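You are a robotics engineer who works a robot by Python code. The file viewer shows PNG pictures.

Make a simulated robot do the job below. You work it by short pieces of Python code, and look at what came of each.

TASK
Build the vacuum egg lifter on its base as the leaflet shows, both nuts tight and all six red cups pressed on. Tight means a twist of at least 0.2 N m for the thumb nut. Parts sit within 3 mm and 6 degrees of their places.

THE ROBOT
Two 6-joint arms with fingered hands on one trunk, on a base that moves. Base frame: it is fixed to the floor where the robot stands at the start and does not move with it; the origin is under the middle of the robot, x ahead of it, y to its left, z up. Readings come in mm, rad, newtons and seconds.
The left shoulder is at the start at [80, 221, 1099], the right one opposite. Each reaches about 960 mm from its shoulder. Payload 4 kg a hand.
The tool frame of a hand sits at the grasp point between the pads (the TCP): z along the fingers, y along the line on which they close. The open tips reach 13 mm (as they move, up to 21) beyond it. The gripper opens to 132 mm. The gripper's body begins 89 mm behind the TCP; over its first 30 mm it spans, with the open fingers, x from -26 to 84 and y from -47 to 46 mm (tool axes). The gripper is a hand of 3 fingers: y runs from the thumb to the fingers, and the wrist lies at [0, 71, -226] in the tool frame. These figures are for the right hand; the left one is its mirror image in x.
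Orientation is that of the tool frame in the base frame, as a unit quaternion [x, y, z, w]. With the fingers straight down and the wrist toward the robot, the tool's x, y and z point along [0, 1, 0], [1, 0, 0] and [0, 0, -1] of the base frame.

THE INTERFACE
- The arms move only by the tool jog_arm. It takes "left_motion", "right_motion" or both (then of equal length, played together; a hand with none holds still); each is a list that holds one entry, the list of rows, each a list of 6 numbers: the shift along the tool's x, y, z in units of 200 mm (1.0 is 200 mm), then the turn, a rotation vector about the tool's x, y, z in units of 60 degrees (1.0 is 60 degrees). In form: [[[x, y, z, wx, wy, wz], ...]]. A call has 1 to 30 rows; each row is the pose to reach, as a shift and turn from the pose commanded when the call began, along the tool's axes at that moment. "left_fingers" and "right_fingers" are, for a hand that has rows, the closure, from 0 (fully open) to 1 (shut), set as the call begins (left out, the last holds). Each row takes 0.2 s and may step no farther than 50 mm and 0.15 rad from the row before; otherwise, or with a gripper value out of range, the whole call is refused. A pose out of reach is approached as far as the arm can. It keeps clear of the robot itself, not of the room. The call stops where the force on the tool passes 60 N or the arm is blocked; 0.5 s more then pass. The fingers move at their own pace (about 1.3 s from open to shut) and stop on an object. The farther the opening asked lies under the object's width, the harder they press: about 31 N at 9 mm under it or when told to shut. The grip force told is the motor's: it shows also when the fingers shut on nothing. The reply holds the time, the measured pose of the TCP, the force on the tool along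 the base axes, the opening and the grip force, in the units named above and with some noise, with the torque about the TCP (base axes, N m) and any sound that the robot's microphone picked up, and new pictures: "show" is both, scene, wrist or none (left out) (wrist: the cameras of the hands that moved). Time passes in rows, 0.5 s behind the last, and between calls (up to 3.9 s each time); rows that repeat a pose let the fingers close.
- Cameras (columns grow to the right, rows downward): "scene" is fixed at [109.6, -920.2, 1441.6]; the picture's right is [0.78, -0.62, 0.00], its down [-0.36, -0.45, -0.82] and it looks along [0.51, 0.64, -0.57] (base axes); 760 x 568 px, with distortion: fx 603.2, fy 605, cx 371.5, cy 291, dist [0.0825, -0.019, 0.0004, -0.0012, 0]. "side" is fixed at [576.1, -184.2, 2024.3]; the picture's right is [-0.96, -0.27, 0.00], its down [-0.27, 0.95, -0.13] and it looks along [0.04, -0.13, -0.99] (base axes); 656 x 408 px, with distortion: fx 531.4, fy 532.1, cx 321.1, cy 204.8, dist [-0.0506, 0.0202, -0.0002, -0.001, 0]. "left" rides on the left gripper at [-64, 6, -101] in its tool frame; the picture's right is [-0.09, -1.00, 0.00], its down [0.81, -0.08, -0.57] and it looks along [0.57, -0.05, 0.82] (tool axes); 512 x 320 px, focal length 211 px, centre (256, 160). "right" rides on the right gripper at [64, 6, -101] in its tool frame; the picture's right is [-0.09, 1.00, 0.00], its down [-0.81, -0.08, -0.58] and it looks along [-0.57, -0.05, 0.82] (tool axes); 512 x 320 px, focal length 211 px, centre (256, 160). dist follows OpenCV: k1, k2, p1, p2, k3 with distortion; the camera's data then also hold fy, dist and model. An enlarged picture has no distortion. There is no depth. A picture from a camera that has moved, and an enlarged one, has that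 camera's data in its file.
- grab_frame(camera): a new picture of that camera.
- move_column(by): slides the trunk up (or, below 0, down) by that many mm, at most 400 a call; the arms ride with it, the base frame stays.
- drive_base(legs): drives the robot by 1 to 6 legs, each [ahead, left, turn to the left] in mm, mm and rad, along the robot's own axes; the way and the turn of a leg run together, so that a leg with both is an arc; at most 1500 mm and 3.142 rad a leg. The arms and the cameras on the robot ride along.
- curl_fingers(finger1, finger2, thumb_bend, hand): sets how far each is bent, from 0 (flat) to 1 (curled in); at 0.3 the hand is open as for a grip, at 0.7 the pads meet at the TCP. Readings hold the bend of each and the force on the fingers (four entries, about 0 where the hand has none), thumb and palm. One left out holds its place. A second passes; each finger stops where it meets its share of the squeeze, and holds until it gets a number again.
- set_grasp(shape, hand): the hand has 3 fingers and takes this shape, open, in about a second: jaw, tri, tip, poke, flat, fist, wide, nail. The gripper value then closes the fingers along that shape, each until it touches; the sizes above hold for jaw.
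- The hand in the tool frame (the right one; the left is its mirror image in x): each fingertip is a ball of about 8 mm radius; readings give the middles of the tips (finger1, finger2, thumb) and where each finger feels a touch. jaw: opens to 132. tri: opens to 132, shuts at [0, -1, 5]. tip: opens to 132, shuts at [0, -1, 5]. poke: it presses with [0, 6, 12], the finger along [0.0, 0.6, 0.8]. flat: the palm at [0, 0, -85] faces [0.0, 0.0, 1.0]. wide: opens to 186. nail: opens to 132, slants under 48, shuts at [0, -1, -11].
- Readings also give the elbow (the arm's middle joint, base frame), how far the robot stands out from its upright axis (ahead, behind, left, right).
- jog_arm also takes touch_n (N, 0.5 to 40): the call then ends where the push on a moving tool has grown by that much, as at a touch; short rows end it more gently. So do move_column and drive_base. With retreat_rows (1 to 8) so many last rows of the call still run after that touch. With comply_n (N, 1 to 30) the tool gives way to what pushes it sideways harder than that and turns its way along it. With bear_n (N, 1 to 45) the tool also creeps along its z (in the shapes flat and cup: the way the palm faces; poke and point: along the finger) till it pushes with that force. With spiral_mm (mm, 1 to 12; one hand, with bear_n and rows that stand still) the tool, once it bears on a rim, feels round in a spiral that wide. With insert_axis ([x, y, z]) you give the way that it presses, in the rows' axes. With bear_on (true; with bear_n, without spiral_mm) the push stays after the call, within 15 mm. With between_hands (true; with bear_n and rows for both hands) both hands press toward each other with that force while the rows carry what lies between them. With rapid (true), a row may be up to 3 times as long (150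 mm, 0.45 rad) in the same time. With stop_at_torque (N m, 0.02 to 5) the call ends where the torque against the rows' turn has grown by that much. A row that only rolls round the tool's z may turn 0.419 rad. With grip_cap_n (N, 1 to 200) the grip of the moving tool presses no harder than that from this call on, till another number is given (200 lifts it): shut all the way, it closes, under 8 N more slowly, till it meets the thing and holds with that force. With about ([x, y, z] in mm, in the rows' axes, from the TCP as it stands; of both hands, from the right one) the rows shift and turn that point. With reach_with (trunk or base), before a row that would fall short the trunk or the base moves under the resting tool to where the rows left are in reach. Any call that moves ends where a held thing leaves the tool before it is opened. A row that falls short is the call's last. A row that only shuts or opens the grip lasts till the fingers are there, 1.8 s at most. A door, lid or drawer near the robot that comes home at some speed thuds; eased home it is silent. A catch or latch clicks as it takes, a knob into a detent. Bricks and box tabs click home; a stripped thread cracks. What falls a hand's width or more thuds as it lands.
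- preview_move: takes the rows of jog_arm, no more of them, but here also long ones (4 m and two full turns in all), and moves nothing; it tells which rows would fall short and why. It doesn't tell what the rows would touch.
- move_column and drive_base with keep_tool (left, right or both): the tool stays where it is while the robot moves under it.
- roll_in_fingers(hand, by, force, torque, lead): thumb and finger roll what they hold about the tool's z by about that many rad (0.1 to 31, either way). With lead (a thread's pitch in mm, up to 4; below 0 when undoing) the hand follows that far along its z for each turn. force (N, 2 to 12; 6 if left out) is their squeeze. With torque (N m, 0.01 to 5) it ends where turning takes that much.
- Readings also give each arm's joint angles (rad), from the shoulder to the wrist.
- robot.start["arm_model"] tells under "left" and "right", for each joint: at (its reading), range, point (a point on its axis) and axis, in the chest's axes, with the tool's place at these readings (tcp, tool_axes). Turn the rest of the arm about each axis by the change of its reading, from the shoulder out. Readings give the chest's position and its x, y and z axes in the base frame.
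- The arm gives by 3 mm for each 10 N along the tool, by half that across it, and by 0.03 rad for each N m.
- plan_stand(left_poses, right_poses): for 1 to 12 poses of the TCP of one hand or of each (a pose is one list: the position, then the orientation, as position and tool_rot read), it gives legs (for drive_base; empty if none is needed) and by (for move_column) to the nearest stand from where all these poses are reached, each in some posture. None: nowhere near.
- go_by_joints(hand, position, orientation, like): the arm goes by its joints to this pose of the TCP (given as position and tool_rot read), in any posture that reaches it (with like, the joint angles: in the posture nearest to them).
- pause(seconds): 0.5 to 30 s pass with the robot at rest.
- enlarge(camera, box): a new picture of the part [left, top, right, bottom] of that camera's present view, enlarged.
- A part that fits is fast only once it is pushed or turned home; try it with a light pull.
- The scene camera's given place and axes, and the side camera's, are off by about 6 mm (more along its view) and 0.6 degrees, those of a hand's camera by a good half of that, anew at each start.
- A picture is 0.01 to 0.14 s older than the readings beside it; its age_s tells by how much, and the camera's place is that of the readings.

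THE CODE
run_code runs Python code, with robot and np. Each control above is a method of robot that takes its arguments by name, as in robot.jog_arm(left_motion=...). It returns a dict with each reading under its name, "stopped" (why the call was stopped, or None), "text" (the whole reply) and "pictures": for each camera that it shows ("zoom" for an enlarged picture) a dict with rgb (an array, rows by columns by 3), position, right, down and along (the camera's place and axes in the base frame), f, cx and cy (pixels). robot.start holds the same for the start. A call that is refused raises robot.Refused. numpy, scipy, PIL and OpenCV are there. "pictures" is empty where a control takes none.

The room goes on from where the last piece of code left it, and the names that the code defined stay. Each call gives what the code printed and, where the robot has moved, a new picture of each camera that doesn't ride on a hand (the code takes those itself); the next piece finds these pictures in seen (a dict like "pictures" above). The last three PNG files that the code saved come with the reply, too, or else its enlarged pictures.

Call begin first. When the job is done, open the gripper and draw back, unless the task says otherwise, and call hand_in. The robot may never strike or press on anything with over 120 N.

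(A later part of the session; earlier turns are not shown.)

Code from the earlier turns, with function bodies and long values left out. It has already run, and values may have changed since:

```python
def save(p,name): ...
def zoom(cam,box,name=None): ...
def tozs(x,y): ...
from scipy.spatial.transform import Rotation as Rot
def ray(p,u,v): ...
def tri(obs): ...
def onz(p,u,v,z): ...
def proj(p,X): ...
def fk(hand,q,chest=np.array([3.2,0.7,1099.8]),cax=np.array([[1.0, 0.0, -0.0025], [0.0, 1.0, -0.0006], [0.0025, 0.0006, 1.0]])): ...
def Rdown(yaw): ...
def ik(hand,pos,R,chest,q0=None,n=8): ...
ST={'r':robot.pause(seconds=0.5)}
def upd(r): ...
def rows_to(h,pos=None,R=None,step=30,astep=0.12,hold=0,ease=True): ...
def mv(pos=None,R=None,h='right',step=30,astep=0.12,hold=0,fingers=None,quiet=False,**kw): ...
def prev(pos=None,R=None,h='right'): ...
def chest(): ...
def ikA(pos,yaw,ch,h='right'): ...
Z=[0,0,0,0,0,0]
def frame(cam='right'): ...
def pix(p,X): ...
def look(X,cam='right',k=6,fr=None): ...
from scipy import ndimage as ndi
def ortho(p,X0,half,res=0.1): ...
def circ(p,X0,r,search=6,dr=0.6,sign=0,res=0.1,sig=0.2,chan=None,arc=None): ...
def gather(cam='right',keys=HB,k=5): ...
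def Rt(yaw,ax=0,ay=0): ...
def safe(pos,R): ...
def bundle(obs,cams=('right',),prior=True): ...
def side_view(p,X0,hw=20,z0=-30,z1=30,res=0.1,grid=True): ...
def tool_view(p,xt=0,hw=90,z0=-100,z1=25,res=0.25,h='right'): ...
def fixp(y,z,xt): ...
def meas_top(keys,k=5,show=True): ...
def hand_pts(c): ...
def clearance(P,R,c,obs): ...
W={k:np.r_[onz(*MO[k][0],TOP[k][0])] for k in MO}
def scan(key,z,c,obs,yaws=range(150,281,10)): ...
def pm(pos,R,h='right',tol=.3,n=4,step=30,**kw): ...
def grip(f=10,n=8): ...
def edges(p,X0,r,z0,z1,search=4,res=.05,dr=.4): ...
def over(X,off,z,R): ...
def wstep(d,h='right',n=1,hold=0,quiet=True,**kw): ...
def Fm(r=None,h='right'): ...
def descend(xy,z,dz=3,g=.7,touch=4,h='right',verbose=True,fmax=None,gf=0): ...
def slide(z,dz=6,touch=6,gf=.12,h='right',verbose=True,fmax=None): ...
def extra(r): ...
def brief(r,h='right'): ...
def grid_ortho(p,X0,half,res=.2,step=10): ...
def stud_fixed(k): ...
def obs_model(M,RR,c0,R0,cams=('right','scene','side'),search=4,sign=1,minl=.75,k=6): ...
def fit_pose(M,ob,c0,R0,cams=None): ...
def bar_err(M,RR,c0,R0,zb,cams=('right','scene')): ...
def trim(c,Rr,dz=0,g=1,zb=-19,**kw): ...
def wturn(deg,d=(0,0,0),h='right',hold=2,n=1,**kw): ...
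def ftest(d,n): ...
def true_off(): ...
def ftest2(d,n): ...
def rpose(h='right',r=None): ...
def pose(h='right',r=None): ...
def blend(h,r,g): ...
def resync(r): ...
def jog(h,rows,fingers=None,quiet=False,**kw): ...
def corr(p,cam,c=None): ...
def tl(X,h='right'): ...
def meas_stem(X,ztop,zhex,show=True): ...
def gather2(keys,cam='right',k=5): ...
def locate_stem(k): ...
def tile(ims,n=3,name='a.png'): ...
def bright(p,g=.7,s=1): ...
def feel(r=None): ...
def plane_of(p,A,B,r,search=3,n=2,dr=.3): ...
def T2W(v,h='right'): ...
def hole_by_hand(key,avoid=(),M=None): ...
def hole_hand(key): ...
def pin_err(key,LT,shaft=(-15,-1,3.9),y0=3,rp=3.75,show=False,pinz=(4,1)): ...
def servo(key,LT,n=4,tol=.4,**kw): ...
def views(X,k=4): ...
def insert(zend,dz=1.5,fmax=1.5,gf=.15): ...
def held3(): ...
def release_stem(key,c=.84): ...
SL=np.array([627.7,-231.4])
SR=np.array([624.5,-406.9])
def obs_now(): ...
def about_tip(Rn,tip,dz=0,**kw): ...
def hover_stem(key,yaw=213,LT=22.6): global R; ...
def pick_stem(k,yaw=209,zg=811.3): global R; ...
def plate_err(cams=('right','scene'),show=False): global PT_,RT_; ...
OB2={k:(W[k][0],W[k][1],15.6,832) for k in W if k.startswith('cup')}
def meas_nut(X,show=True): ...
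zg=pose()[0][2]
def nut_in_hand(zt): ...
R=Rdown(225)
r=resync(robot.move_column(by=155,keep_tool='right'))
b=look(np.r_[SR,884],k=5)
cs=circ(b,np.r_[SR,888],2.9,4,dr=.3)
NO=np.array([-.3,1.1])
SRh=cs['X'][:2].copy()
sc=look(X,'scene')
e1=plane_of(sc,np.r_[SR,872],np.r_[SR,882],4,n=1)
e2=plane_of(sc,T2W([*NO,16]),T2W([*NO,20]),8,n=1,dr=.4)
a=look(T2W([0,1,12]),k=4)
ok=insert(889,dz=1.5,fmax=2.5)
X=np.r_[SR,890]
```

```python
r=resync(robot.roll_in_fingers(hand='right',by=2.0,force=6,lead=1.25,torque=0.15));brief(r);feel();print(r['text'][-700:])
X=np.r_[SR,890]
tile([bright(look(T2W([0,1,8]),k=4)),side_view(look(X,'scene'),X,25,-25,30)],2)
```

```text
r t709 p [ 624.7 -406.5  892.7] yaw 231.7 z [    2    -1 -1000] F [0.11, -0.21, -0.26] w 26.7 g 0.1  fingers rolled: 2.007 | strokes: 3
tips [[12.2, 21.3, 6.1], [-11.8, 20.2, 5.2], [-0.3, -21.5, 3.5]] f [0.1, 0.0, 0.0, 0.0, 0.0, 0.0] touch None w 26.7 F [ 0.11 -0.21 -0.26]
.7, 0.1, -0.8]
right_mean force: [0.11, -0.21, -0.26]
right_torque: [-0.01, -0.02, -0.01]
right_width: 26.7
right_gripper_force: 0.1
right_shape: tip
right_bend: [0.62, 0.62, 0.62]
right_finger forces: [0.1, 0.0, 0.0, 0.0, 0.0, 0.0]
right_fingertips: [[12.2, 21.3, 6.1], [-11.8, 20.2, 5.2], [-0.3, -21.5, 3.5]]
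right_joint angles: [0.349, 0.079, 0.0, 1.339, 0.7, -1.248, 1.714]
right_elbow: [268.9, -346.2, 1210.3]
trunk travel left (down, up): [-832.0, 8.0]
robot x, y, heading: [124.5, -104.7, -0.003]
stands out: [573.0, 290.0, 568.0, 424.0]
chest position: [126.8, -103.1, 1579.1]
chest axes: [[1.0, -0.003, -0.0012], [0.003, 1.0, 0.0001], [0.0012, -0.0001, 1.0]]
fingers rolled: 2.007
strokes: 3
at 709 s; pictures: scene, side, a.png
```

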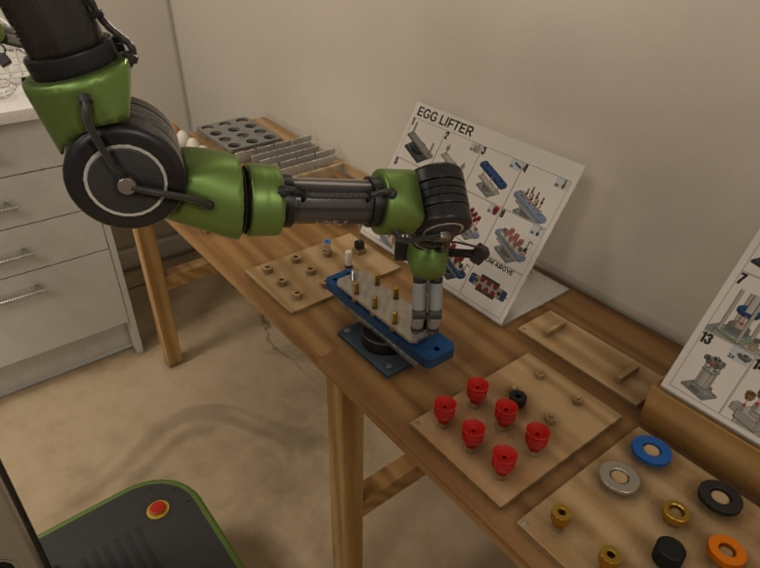

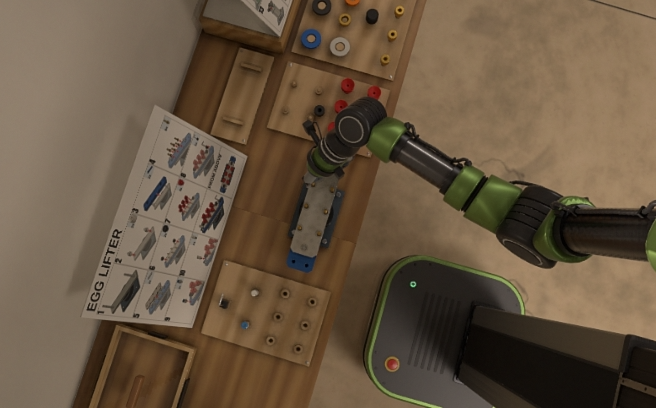

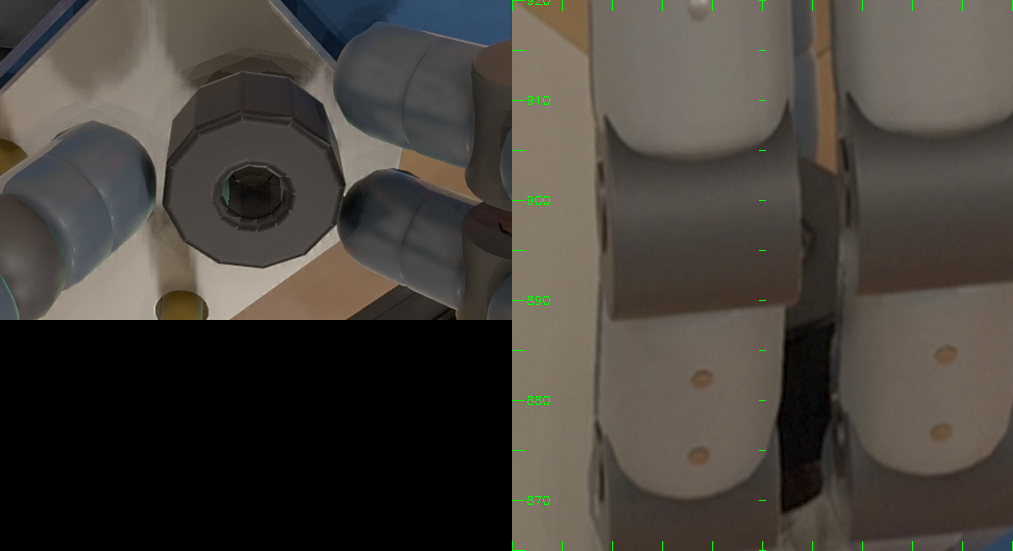

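```python
def yaw_now(): 
    Rm=pose()[1];return np.degrees(np.arctan2(Rm[1,1],Rm[0,1]))%360
def turn_rows(dyaw,dz=0,step=.2,c=NO):
    P,Rm=pose();n=max(1,int(np.ceil(abs(np.radians(dyaw))/step)));rows=[];c3=np.r_[c,0]
    for k in range(1,n+1):
        a=-np.radians(dyaw)*k/n;Rz=Rot.from_rotvec([0,0,a]).as_matrix()
        rows.append(list(np.r_[(c3-Rz@c3+[0,0,-dz*k/n])/200,0,0,a/np.radians(60)]))
    return rows
def go_yaw(y,X,z,c=NO):
    d=(y-yaw_now())
    if abs(d)>15: jog('right',turn_rows(d,step=.14,c=c),quiet=True)
    Rr=Rdown(y);return mv(over(X,c,z,Rr),Rr,quiet=True,hold=1)
r=robot.preview_move(right_motion=[turn_rows(310-yaw_now(),step=.14)]);print(r['text'][:200])
r=robot.preview_move(right_motion=[turn_rows(187-yaw_now(),step=.14)]);print(r['text'][:200])
def nut_z(S):
    X=np.r_[S,893];sc=look(X,'scene');c=circ(sc,X,4.2,6,dr=.3,sign=1)
    o,d=ray(sc,*c['uv']);t=((np.array(S)-o[:2])@d[:2])/(d[:2]@d[:2]);Y=o+d*t
    return round(Y[2]+1.2,2),c['inl'],side_view(sc,np.r_[S,885],25,-25,25)
jog('right',[Z]*2,fingers=.76,quiet=True)
AX=SRh.copy();zt=893.5
go_yaw(187,AX,zt);z0=nut_z(SR);print(z0[:2])
go_yaw(307,AX,zt)
a,c=nut_in_hand(zt-895.5)
r=grip(10,4)
r=jog('right',turn_rows(-120,dz=-.4,step=.12),stop_at_torque=.15);print(r['right_torque'])
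jog('right',[Z]*2,fingers=.76,quiet=True)
z1=nut_z(SR);print(z1[:2])
tile([z0[2],z1[2],bright(a)],3)
```

```text
every row is in reach
right fingertips at the last pose, as now bent (base frame): [[647.0, -415.0, 887.0], [628.0, -431.0, 888.0], [610.0, -390.0, 889.0]]
every row is in reach
right fingertips at the last pose, as now bent (base frame): [[606.0, -422.0, 887.0], [603.0, -399.0, 888.0], [647.0, -405.0, 889.0]]
(np.float64(896.4), 0.8888888888888888)
nut in hand [ 0.18  0.35 -0.8 ] 4.39 0.7
r t718 p [ 623.94 -406.83  893.38] yaw 307.0 z [    1     0 -1000] F [0.08, 0.24, 0.15] w 17.9 g 10.1  
[[11.4, 14.8, 5.4], [-12.5, 14.9, 4.2], [-0.5, -17.9, 3.5]] [4.5, 3.5, 0.0, 0.0, 8.8, 0.1] [('right_touch', [[9.0, 9.6, 5.3], [-7.4, 10.8, 5.2], [-1.3, -11.7, 3.4]])]
r t722 p [ 625.64 -407.98  892.89] yaw 187.0 z [    1     0 -1000] F [-1.3, 2.1, 0.5] w 17.3 g 10.1  
[0.01, 0.01, 0.02]
(np.float64(896.01), 0.8555555555555555)
at 723 s; pictures: scene, side, a.png
```

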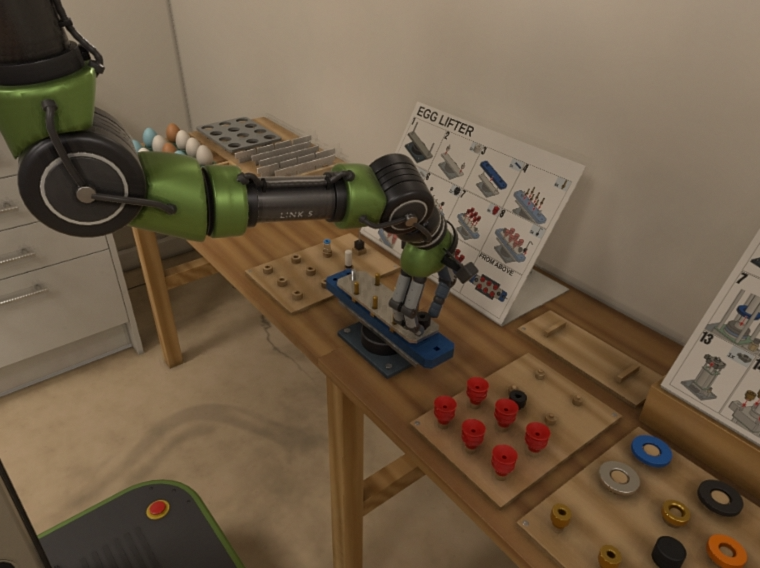

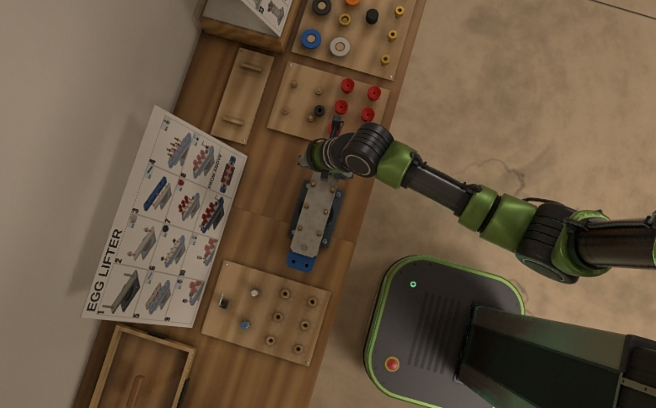

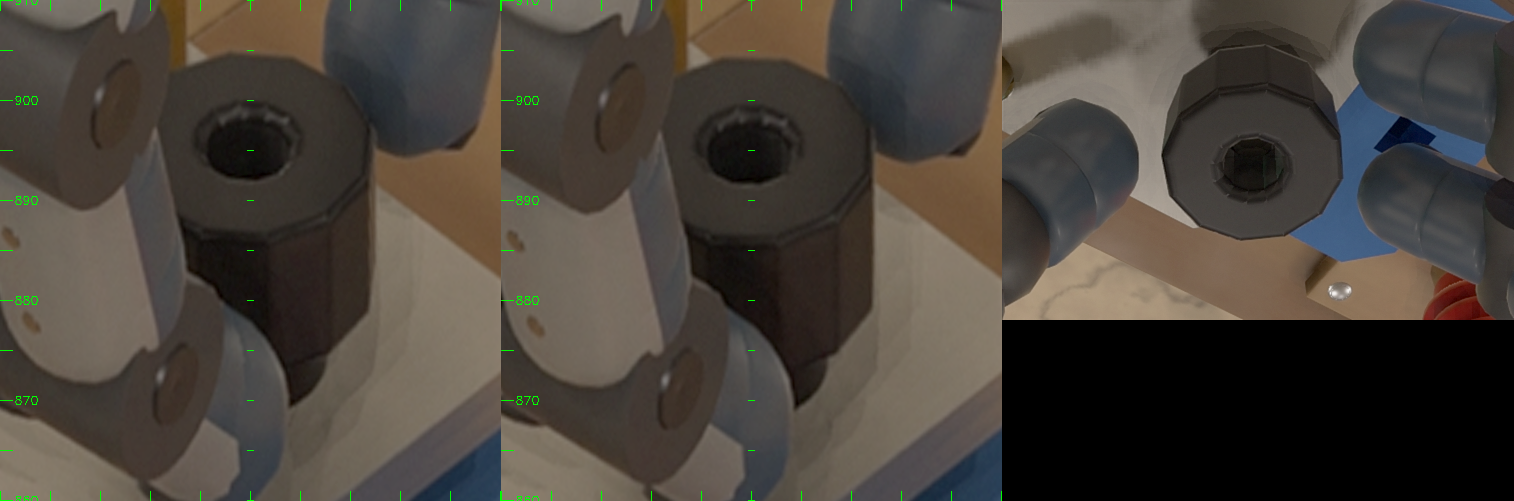

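```python
def strokes(S,AX,n,y0=307,y1=187,tq=.15):
    global zt
    for i in range(n):
        go_yaw(y0,AX,zt)
        jog('right',[Z]*4,fingers=1,grip_cap_n=12,quiet=True)
        r=jog('right',turn_rows(y1-y0,dz=-.4,step=.12),stop_at_torque=tq,quiet=True);t_=r['right_torque'];f_=Fm()
        if r['stopped']: print('stopped',t_,yaw_now());return True
        jog('right',[Z]*2,fingers=.76,quiet=True)
        z=nut_z(S);zt-=.42;print(i,z[:2],t_,f_)
    return False
zt=893.2
done=strokes(SR,AX,14);feel()
tile([bright(look(T2W([0,1,8]),k=4)),nut_z(SR)[2]],2)
```

```text
0 (np.float64(895.55), 0.8333333333333334) [0.02, 0.06, 0.03] [-0.3  1.2  0.3]
1 (np.float64(895.18), 0.8555555555555555) [0.01, 0.04, 0.07] [-0.1  4.1 -0.2]
2 (np.float64(894.74), 0.9) [0.03, 0.0, 0.03] [-0.5  4.4  0.3]
3 (np.float64(894.32), 0.8555555555555555) [0.01, 0.05, 0.03] [-2.   2.8  0.5]
4 (np.float64(893.95), 0.8888888888888888) [0.02, 0.05, -0.04] [-1.   2.5  0.3]
5 (np.float64(893.52), 0.9666666666666667) [0.0, 0.03, -0.02] [-1.7  0.7 -0.1]
6 (np.float64(893.07), 0.8) [0.0, 0.01, 0.02] [1.  3.6 0.1]
7 (np.float64(892.61), 0.6555555555555556) [0.03, 0.01, 0.01] [-1.8  3.2  0.4]
8 (np.float64(892.2), 0.7) [0.02, 0.01, 0.07] [-3.5 -0.5  1.5]
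9 (np.float64(891.85), 0.6555555555555556) [0.02, 0.01, 0.06] [0.7 4.8 0.2]
r t850 p [ 626.1 -407.5  886.8] yaw 227.4 z [   -4     1 -1000] F [0.3, 2.4, 0.0] w 15.7 g 11.9 STOP:stopped in row 13 (right hand): the torque grew by the amount asked; the commanded pose is now the measured one 
stopped [-0.01, -0.01, 0.09] 227.43982232880987
tips [[11.9, 15.2, 4.8], [-11.7, 14.9, 4.9], [-0.2, -17.1, 4.0]] f [7.6, 4.9, 0.0, 0.0, 12.6, 0.0] touch [[6.9, 12.3, 5.1], [-7.9, 9.7, 5.0], [1.2, -10.8, 4.2]] w 15.7 F [0.3 2.4 0. ]
at 850 s; pictures: scene, side, a.png
```

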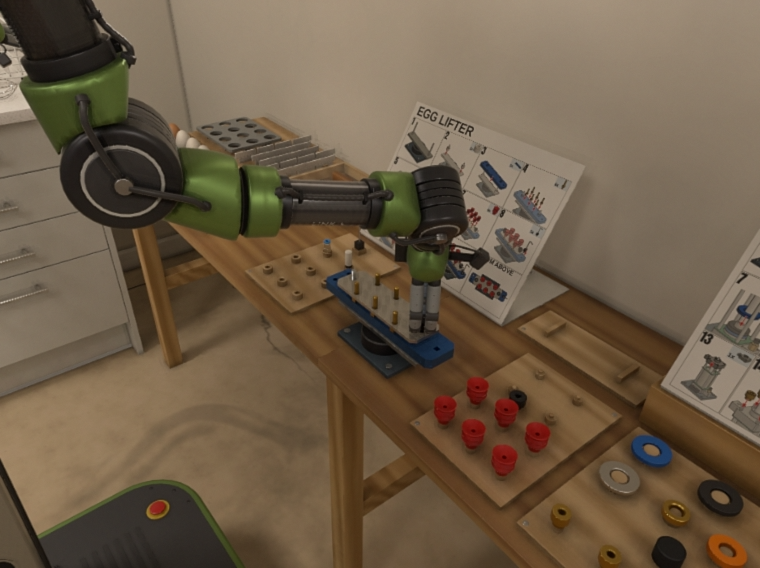

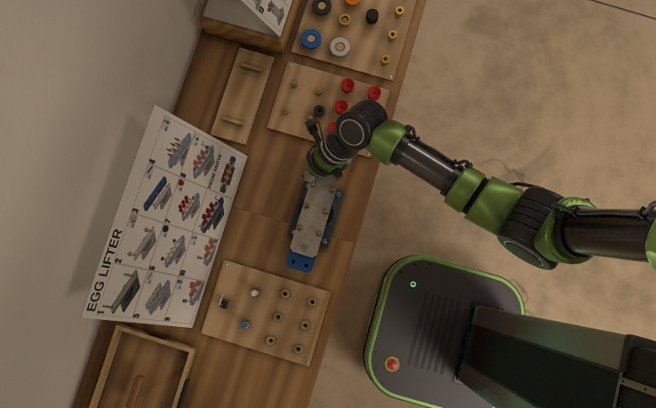

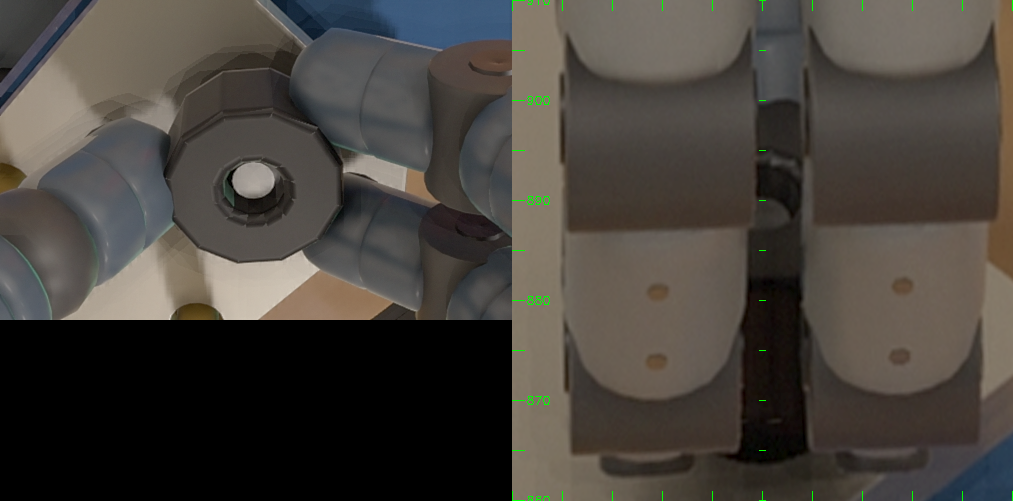

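```python
def tz(n=4):
    return np.mean([upd(robot.pause(seconds=.5))['right_torque'][2] for i in range(n)])
def tighten(goal=.33,nmax=20,step=2.5):
    jog('right',[Z]*4,fingers=1,grip_cap_n=31,quiet=True);feel();log=[]
    for i in range(nmax):
        if yaw_now()<188: print('end of range');break
        jog('right',turn_rows(-step)+turn_rows(-step)[-1:],quiet=True);t=tz(3);log.append(round(t,2))
        ex=extra(ST['r'])
        if ex: print(ex)
        if t>goal: break
    print('torques',log,'yaw',yaw_now(),'F',Fm());return log
jog('right',[Z]*2,fingers=.76,quiet=True);print('zero',tz())
zt=889.5;go_yaw(250,AX,zt)
i0=bright(look(T2W([0,1,2]),k=5))
log=tighten()
i1=bright(look(T2W([0,1,2]),k=5));tile([i0,i1],2)
```

```text
zero -0.0075
tips [[11.8, 12.5, 4.8], [-11.7, 13.8, 5.2], [-0.2, -17.7, 3.7]] f [13.8, 16.3, 0.0, 0.0, 29.6, 0.0] touch [[8.8, 7.8, 4.9], [-8.2, 9.6, 5.5], [-0.7, -13.5, 2.5]] w 18.4 F [0.51 0.35 0.05]
torques [np.float64(-0.0), np.float64(0.07), np.float64(0.09), np.float64(0.14), np.float64(0.19), np.float64(0.19), np.float64(0.18), np.float64(0.17), np.float64(0.21), np.float64(0.2), np.float64(0.23), np.float64(0.22), np.float64(0.23), np.float64(0.21), np.float64(0.25), np.float64(0.25), np.float64(0.24), np.float64(0.28), np.float64(0.29), np.float64(0.28)] yaw 200.52883602203153 F [-1.81 -5.86  0.24]
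at 898 s; pictures: scene, side, a.png
```

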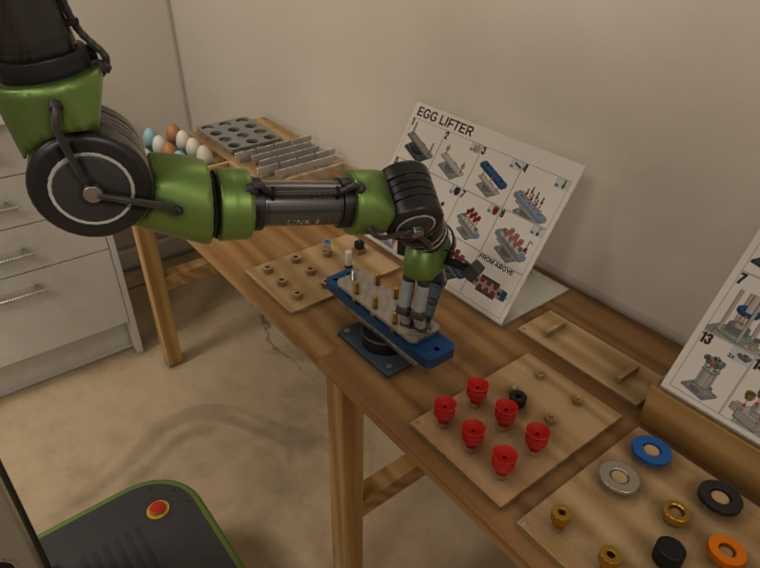

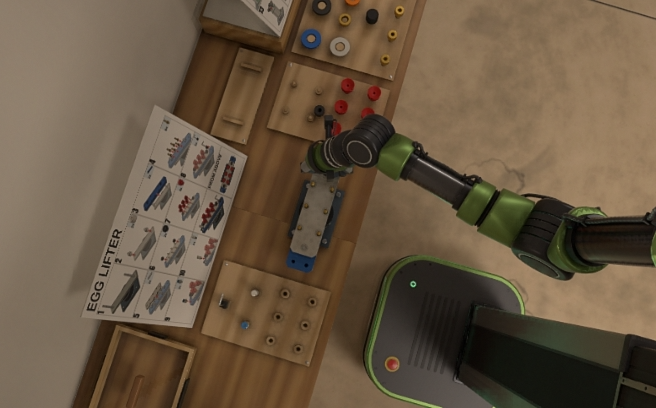

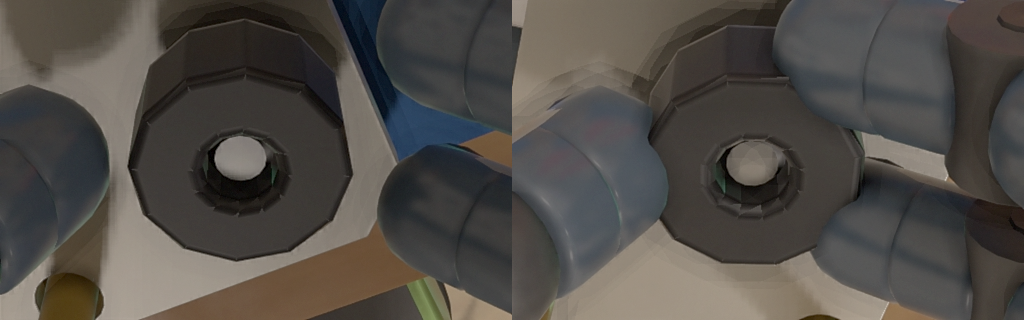

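```python
jog('right',[Z]*2,fingers=.76,quiet=True)
go_yaw(250,AX,zt)
def nut_angle():
    a=look(T2W([0,1,2]),k=5);c=circ(a,T2W([0,1,-.8]),4.25,3,dr=.3,sign=1);X=c['X']+[0,0,1.2]
    im,n,res=ortho(a,X,15,.1);g=im.astype(float).mean(2);th=np.radians(np.arange(0,360,1.));rr=np.arange(11.2,13.6,.05)
    pol=ndi.map_coordinates(ndi.gaussian_filter(g,1),[n-rr[None]*np.cos(th)[:,None]/res,n-rr[None]*np.sin(th)[:,None]/res],order=1)
    re=rr[np.gradient(pol,axis=1).argmax(1)];re=re-ndi.uniform_filter1d(re,30,mode='wrap');z_=np.sum(np.clip(re,-.4,.4)*np.exp(12j*th))
    return round(np.degrees(np.angle(z_))/12%30,1),round(abs(z_),1),bright(a)
n0=nut_angle()
log=tighten(.34,18)
jog('right',[Z]*2,fingers=.76,quiet=True)
go_yaw(250,AX,zt);n1=nut_angle();print(n0[:2],n1[:2])
tile([n0[2],n1[2]],2)
```

```text
tips [[12.3, 14.8, 4.6], [-11.5, 15.5, 4.4], [-0.2, -14.7, 3.9]] f [15.7, 14.1, 0.0, 0.0, 30.5, 0.0] touch [[7.8, 10.8, 5.7], [-7.7, 10.7, 5.4], [0.1, -9.6, 2.7]] w 15.6 F [0.69 0.97 0.17]
torques [np.float64(0.09), np.float64(0.17), np.float64(0.26), np.float64(0.26), np.float64(0.3), np.float64(0.3), np.float64(0.31), np.float64(0.34)] yaw 230.26685389606646 F [3.53 0.41 0.2 ]
(np.float64(27.9), np.float64(13.5)) (np.float64(3.3), np.float64(26.3))
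at 924 s; pictures: scene, side, a.png
```

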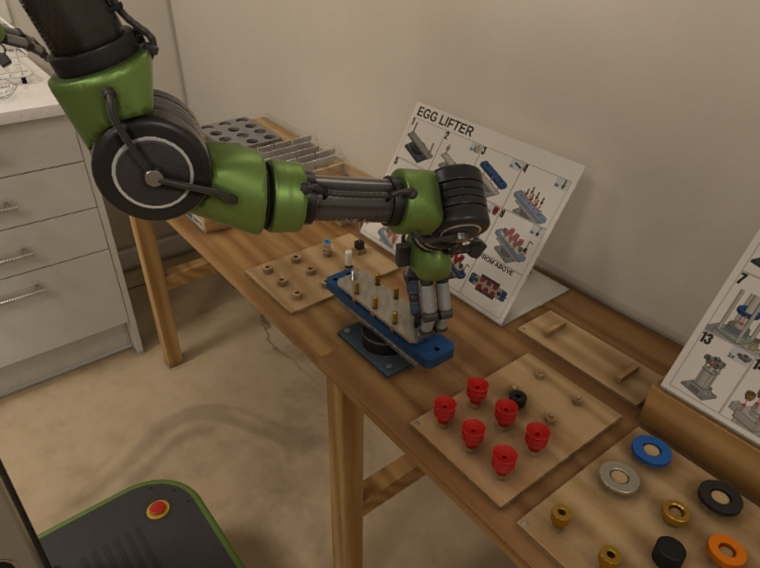

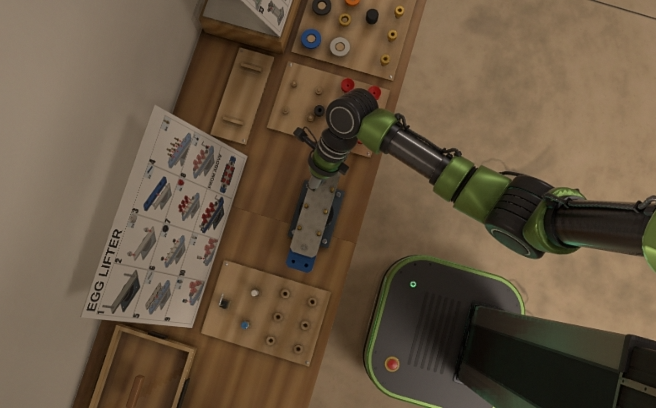

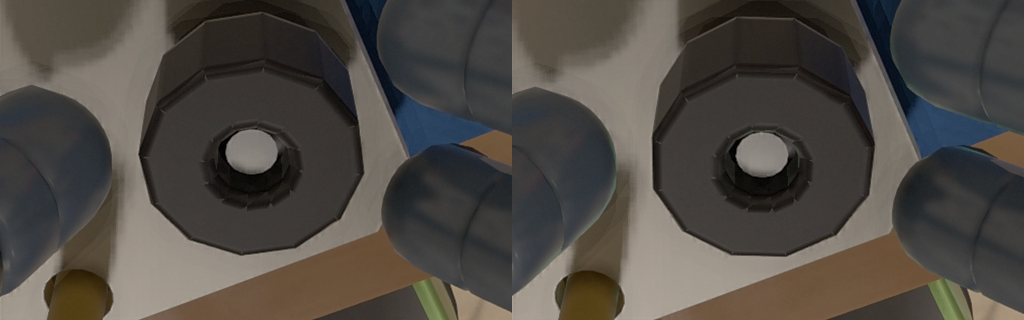

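```python
P,_=pose();mv([P[0],P[1],935],step=15,quiet=True)
r=resync(robot.move_column(by=-150,keep_tool='right'));print(r['chest position'])
OB2.pop('nut1');scan('nut2',809.5,.76,OB2,[280,285,290,295])
R=Rdown(285);k='nut2'
mv([680,-540,935],Rdown(240),fingers=.75,quiet=True)
if safe(over(W[k],(0,1),870,Rdown(255)),Rdown(255)): mv(over(W[k],(0,1),870,Rdown(255)),Rdown(255),quiet=True)
if safe(over(W[k],(0,1),860,R),R): mv(over(W[k],(0,1),860,R),R,quiet=True);mv(over(W[k],(0,1),835,R),R,step=10,hold=1,touch_n=4)
a,c,c2,c3=meas_nut(W[k])
tile([bright(frame()),bright(a,.5)]+[bright(q['vis'],.5) for q in(c,c3)],4)
```

```text
[128.1, -103.3, 1429.4]
280 (np.float64(5.9), 'peg2') [ 0.71 -1.82  0.85]
285 (np.float64(7.8), 'peg2') [ 0.67 -1.84  0.77]
290 (np.float64(8.7), 'cup1') [ 0.63 -1.85  0.69]
295 (np.float64(5.7), 'cup1') [ 0.58 -1.86  0.61]
r t935 p [ 684.71 -554.94  834.86] yaw 285.0 z [    0     1 -1000] F [1.3, 0.6, -0.2] w 33.2 g 0.1  
   [ 685.56 -557.21  811.  ] [ 0.24  2.43 23.86] 12.67 0.74
   [ 685.04 -557.26  811.  ] [-0.27  2.34 23.86] 5.58 0.86
   [ 684.92 -557.37  809.8 ] [-0.43  2.42 25.06] 4.33 0.99
at 935 s; pictures: scene, side, a.png
```

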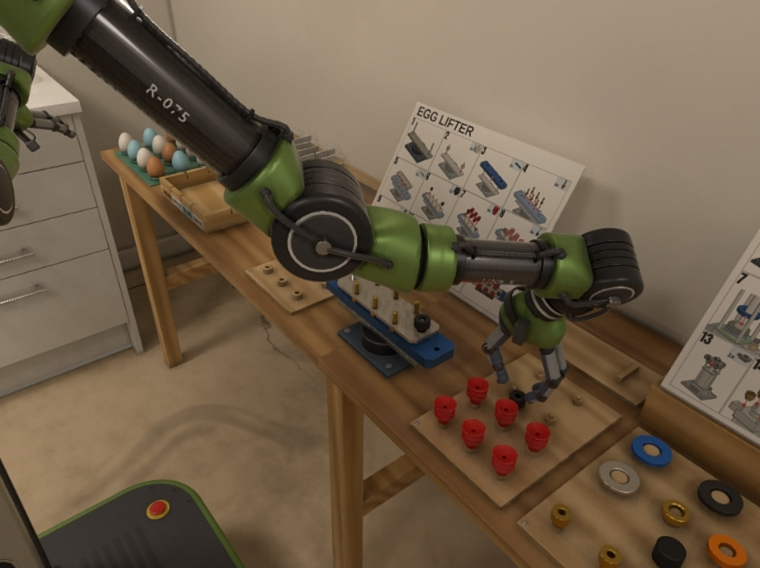

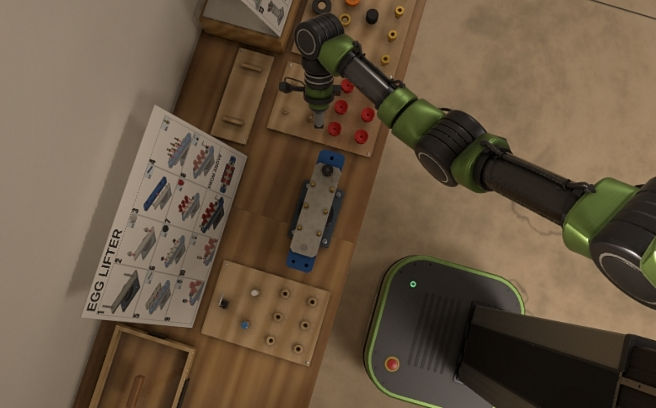

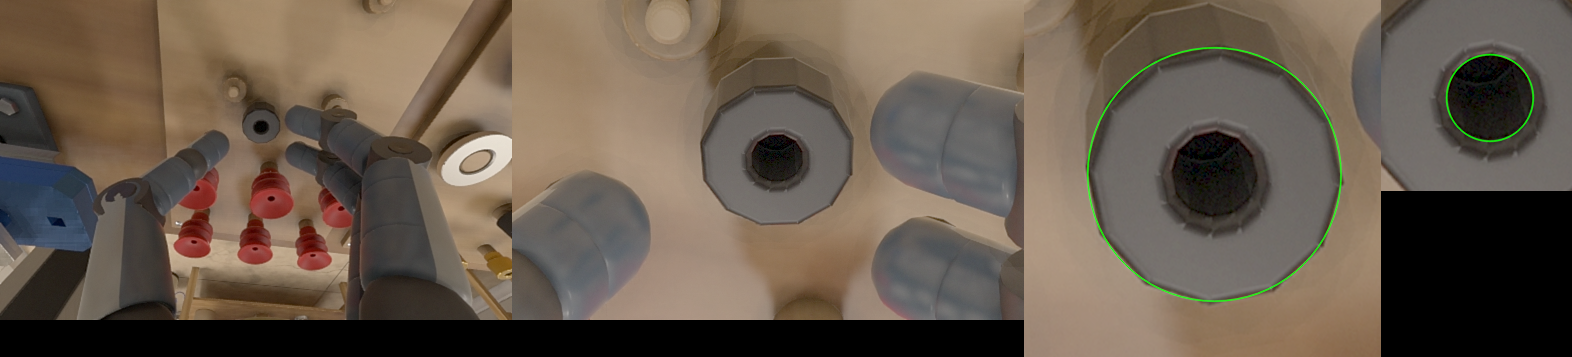

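```python
X=np.array([685.3,-557.3])
mv(over(X,(0,1.2),809.7,R),R,step=7,hold=1,touch_n=4)
zg=pose()[0][2]
r=grip(10,6)
wstep([0,0,15],n=3);wstep([0,0,40],n=2);feel()
P,_=pose();mv([P[0],P[1],875],Rdown(250),quiet=True)
R=Rdown(232)
mv([680,-520,940],R,quiet=True);mv([635,-300,940],R,quiet=True)
r=resync(robot.move_column(by=150,keep_tool='right'));brief(r);print(r['chest position'])
mv(over(SL,(22,1),922,R),R,step=15,hold=1)
a,c=nut_in_hand(zg-811);NO=tl(c['X'])[:2]
b=look(np.r_[SL,884],k=5);cs=circ(b,np.r_[SL,888],2.9,4,dr=.3);print('stud',cs['X'],cs['r'],cs['inl'])
SLh=cs['X'][:2].copy()
mv(over(SLh,NO+[1,0],911.5,R),R,step=10,hold=2)
X=np.r_[SL,890]
tile([bright(look(T2W([0,1,12]),k=4)),side_view(look(X,'scene'),X,25,-25,30),cs['vis']],3)
```

```text
r t936 p [ 685.03 -556.13  809.36] yaw 285.0 z [    0    -1 -1000] F [-0.4, 0.7, 0.5] w 33.2 g 0.0  
r t939 p [ 685.03 -556.13  809.36] yaw 285.0 z [    0    -1 -1000] F [0.04, -0.1, 0.06] w 18.7 g 10.3  
[[10.9, 16.2, 4.4], [-11.6, 18.3, 5.4], [-0.1, -15.5, 2.8]] [3.1, 4.6, 0.0, 0.0, 7.9, 0.1] [('right_touch', [[7.6, 13.2, 3.7], [-7.5, 13.8, 4.7], [0.6, -8.0, 2.7]])]
tips [[11.6, 15.6, 4.0], [-12.0, 17.3, 3.9], [-0.1, -16.0, 3.8]] f [2.9, 5.0, 0.1, 0.0, 7.7, 0.0] touch [[7.7, 11.8, 4.5], [-7.5, 12.9, 4.2], [-0.1, -9.5, 3.3]] w 18.6 F [-1.   0.7 -0.6]
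r t949 p [ 633.8 -301.5  939.4] yaw 232.1 z [    1    -3 -1000] F [0.4, -0.2, 0.0] w 17.2 g 9.7  
[126.6, -103.2, 1580.0]
r t951 p [ 610.79 -216.48  922.6 ] yaw 232.0 z [   -1     3 -1000] F [-1.2, 0.0, 0.4] w 16.4 g 10.2  
nut in hand [ 0.2   2.74 -0.44] 4.31 0.8666666666666667
stud [ 627.41 -231.7   888.  ] 2.9045664416821437 0.9333333333333333
r t952 p [ 628.23 -229.1   911.3 ] yaw 231.9 z [    1     0 -1000] F [-0.48, -0.08, -0.19] w 16.4 g 10.0
at 952 s; pictures: scene, side, a.png
```

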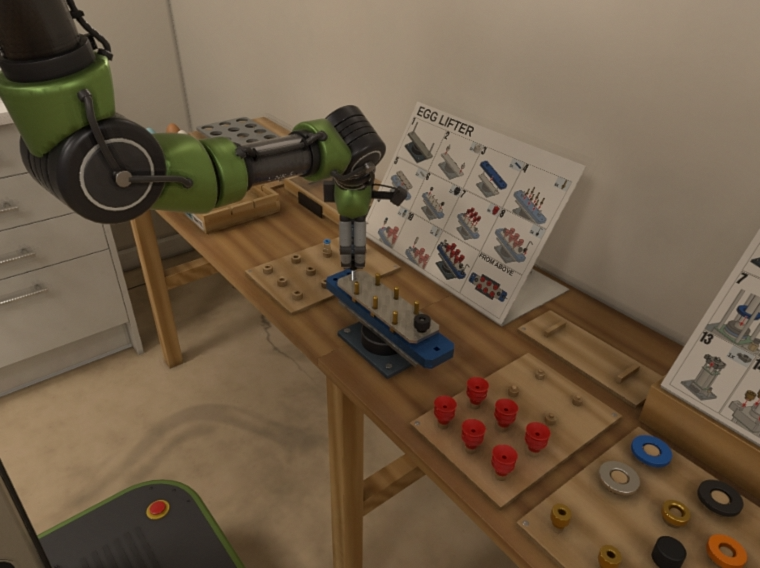

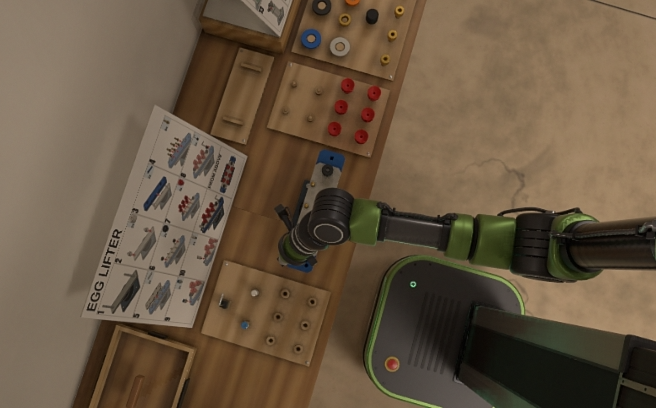

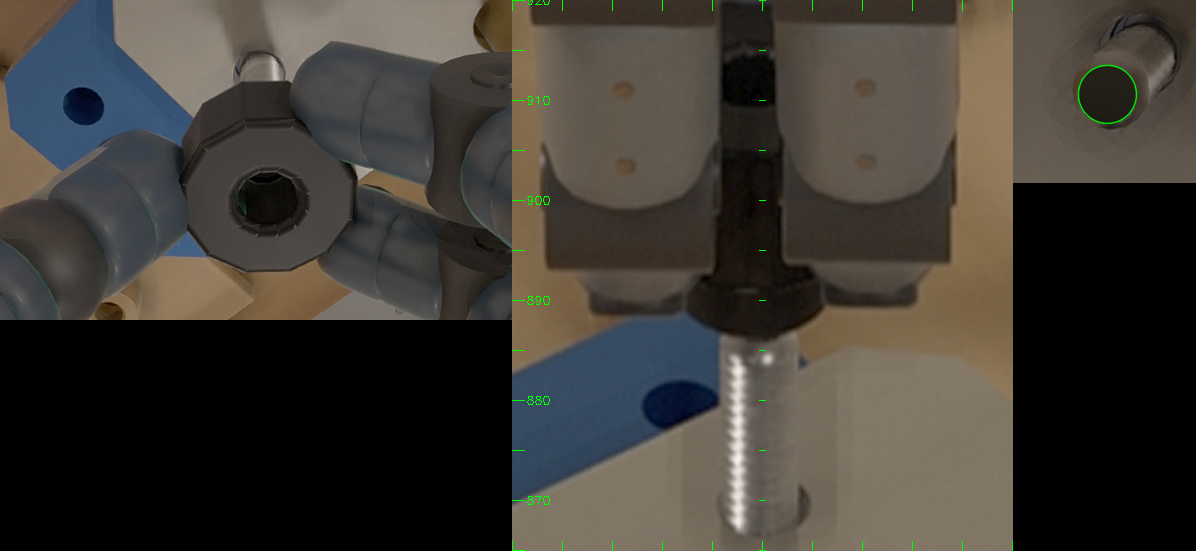

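```python
wstep(R@[.4,0,0],hold=1)
ok=insert(889,dz=1.5,fmax=2.0);print(ok);feel()
X=np.r_[SL,890]
v=[side_view(look(X,'scene'),X,25,-25,30)]
if 892<pose()[0][2]<896:
    r=jog('right',turn_rows(203-yaw_now(),dz=-.1,step=.1,c=NO),stop_at_torque=.15);print(r['right_torque'])
    jog('right',[Z]*2,fingers=.76,quiet=True)
    z=nut_z(SL);print(z[:2]);v+=[z[2],bright(look(T2W([0,1,2]),k=4))]
tile(v,3)
```

```text
z 909.6 [-0.06  0.02 -0.4 ] 16.4 [3.5, 4.8, 0.1, 0.1, 7.0, 0.0]
  z 908.2 [ 0.39 -0.13  0.03] 16.4 [3.3, 4.9, 0.0, 0.0, 6.9, 0.1]
  z 906.6 [-0.07 -0.01 -0.43] 16.4 [3.3, 4.9, 0.0, 0.0, 7.0, 0.1]
  z 905.1 [ 0.5  -0.04 -0.44] 16.4 [3.4, 4.9, 0.1, 0.1, 7.0, 0.1]
  z 903.9 [ 0.02 -0.88 -0.22] 16.4 [3.8, 5.0, 0.0, 0.0, 6.9, 0.0]
  z 902.6 [-0.45 -0.1  -0.18] 16.4 [3.5, 5.0, 0.0, 0.0, 6.9, 0.0]
  z 901.1 [-0.1  -0.12 -0.34] 16.4 [3.5, 4.9, 0.0, 0.0, 7.1, 0.0]
  z 899.8 [ 0.14 -0.09 -0.14] 16.4 [3.5, 5.1, 0.0, 0.0, 7.0, 0.0]
  z 898.1 [ 0.1  -0.22 -0.36] 16.4 [3.6, 4.9, 0.0, 0.1, 7.1, 0.1]
  z 896.7 [ 0.64 -0.1  -0.12] 16.3 [3.7, 4.8, 0.1, 0.0, 7.4, 0.0]
  z 894.8 [ 0.   -0.37 -0.7 ] 16.1 [3.8, 4.8, 0.1, 0.0, 7.2, 0.1]
  z 893.2 [ 0.1  -0.3   2.58] 16.1 [4.2, 5.6, 0.0, 0.1, 7.7, 0.0]
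False
tips [[12.2, 14.4, 5.1], [-12.2, 16.9, 3.9], [0.3, -16.8, 4.3]] f [4.2, 5.6, 0.0, 0.1, 7.7, 0.0] touch [[8.5, 11.9, 5.2], [-7.8, 12.4, 3.9], [0.1, -8.7, 3.9]] w 16.1 F [ 0.1  -0.3   2.58]
r t965 p [ 629.98 -230.17  893.24] yaw 203.1 z [    4     1 -1000] F [-1.6, 0.1, 2.3] w 16.1 g 10.0  
[0.01, 0.03, 0.03]
(np.float64(896.33), 0.6333333333333333)
at 966 s; pictures: scene, side, a.png
```

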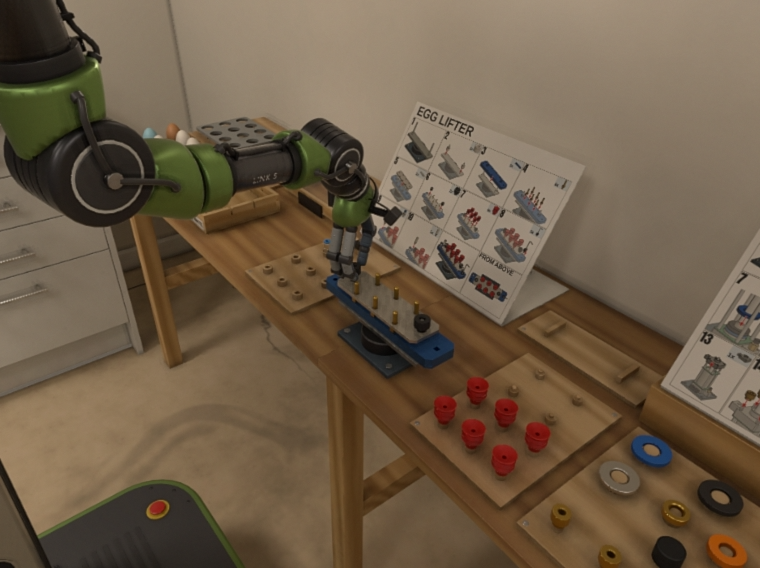

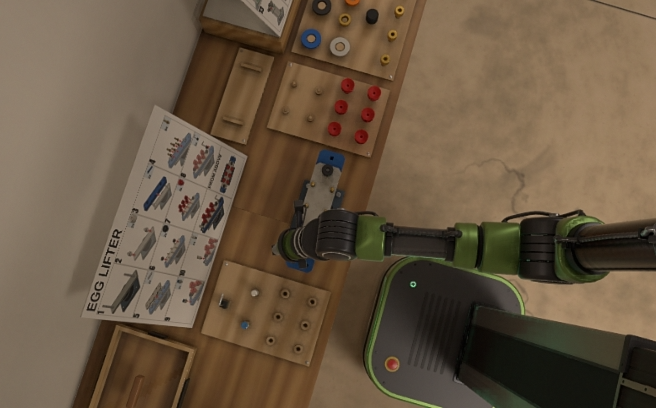

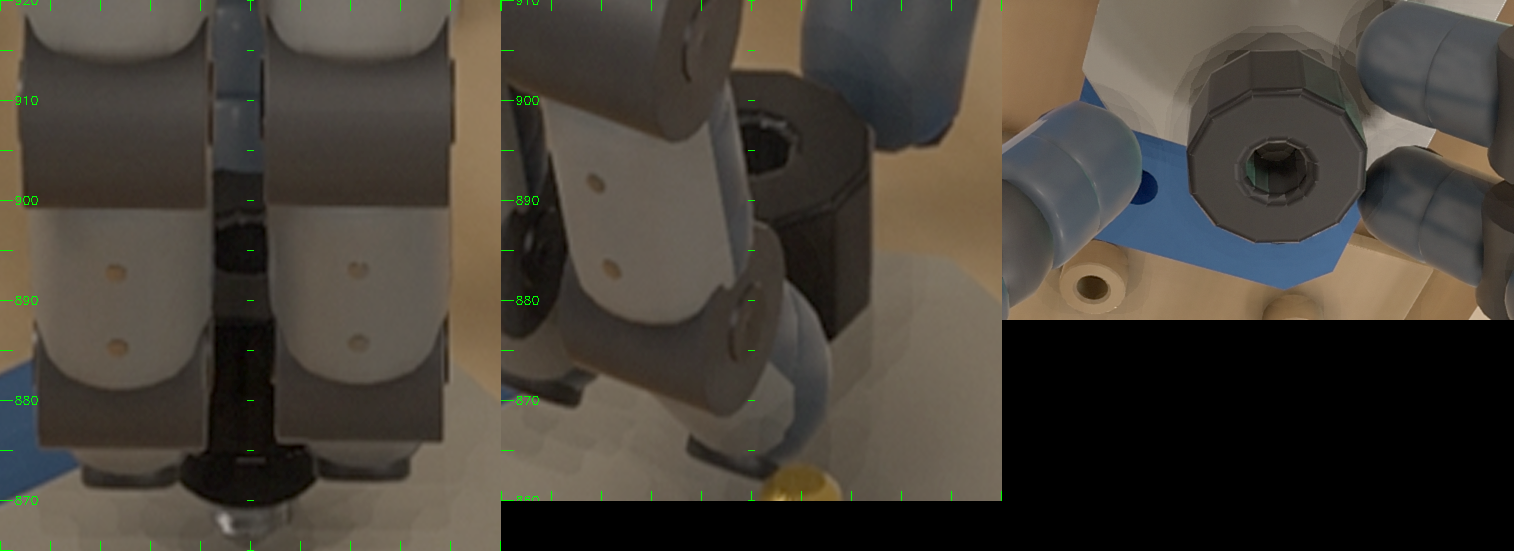

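```python
r=robot.preview_move(right_motion=[turn_rows(323-yaw_now(),step=.14)]);print(r['text'][:100])
def strokes(S,AX,n,y0,y1,tq=.15):
    global zt
    for i in range(n):
        go_yaw(y0,AX,zt);z=nut_z(S)
        jog('right',[Z]*4,fingers=1,grip_cap_n=12,quiet=True)
        r=jog('right',turn_rows(y1-y0,dz=-.4,step=.12),stop_at_torque=tq,quiet=True);t_=r['right_torque'];f_=Fm()
        print(i,z[:2],t_,f_)
        if r['stopped']: print('stopped',t_,yaw_now());return True
        jog('right',[Z]*2,fingers=.76,quiet=True);zt-=.42
    return False
zt=893.8
if 'fall short' not in r['text']:
    jog('right',[Z]*2,fingers=.74,quiet=True)
    done=strokes(SL,SLh,14,323,203);feel()
tile([bright(look(T2W([0,1,8]),k=4)),nut_z(SL)[2]],2)
```

```text
every row is in reach
right fingertips at the last pose, as now bent (base frame): [[655.0, -234.0, 
0 (np.float64(896.31), 0.7111111111111111) [0.0, 0.02, 0.05] [ 0.2 -1.5  0.6]
1 (np.float64(895.89), 0.7444444444444445) [-0.03, 0.03, 0.03] [-1.1  2.8  0.2]
2 (np.float64(895.51), 0.7) [0.05, 0.01, 0.01] [-2.3  2.7  0. ]
3 (np.float64(895.07), 0.7222222222222222) [0.02, -0.01, 0.06] [-0.9  1.4  0.1]
4 (np.float64(894.67), 0.8) [-0.01, 0.05, 0.02] [-3.8  3.3 -0.1]
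5 (np.float64(894.27), 0.7444444444444445) [0.01, 0.06, 0.07] [-5.5  2.2 -0.7]
6 (np.float64(893.83), 0.8222222222222222) [0.0, 0.05, 0.0] [-4.   3.2  0.4]
7 (np.float64(893.41), 0.7) [0.06, 0.1, 0.01] [-5.   4.6 -0.8]
8 (np.float64(893.0), 0.7222222222222222) [0.03, 0.04, 0.02] [-4.9  2.   0.3]
9 (np.float64(892.62), 0.8) [0.0, 0.09, 0.02] [-4.8  1.1 -1.1]
10 (np.float64(892.19), 0.7111111111111111) [0.02, 0.03, 0.0] [-1.7  3.5  0.7]
11 (np.float64(891.74), 0.8333333333333334) [-0.03, 0.06, 0.11] [-2.4 -1.9  0.1]
r t1124 p [ 628.3 -230.5  887.4] yaw 269.8 z [   -2    -4 -1000] F [-2.1, -0.3, 0.3] w 16.8 g 11.8 STOP:stopped in row 9 (right hand): the torque grew by the amount asked; the commanded pose is now the measured one 
12 (np.float64(891.41), 0.7111111111111111) [-0.06, 0.02, 0.08] [-2.1 -0.3  0.3]
stopped [-0.06, 0.02, 0.08] 269.77104568103755
tips [[12.3, 14.0, 5.4], [-12.7, 14.4, 4.9], [0.0, -18.0, 4.5]] f [7.5, 6.1, 0.0, 0.0, 11.0, 0.0] touch [[7.7, 10.9, 5.1], [-7.5, 8.9, 4.6], [1.5, -12.2, 4.2]] w 16.8 F [-2.1 -0.3  0.3]
at 1124 s; pictures: scene, side, a.png
```

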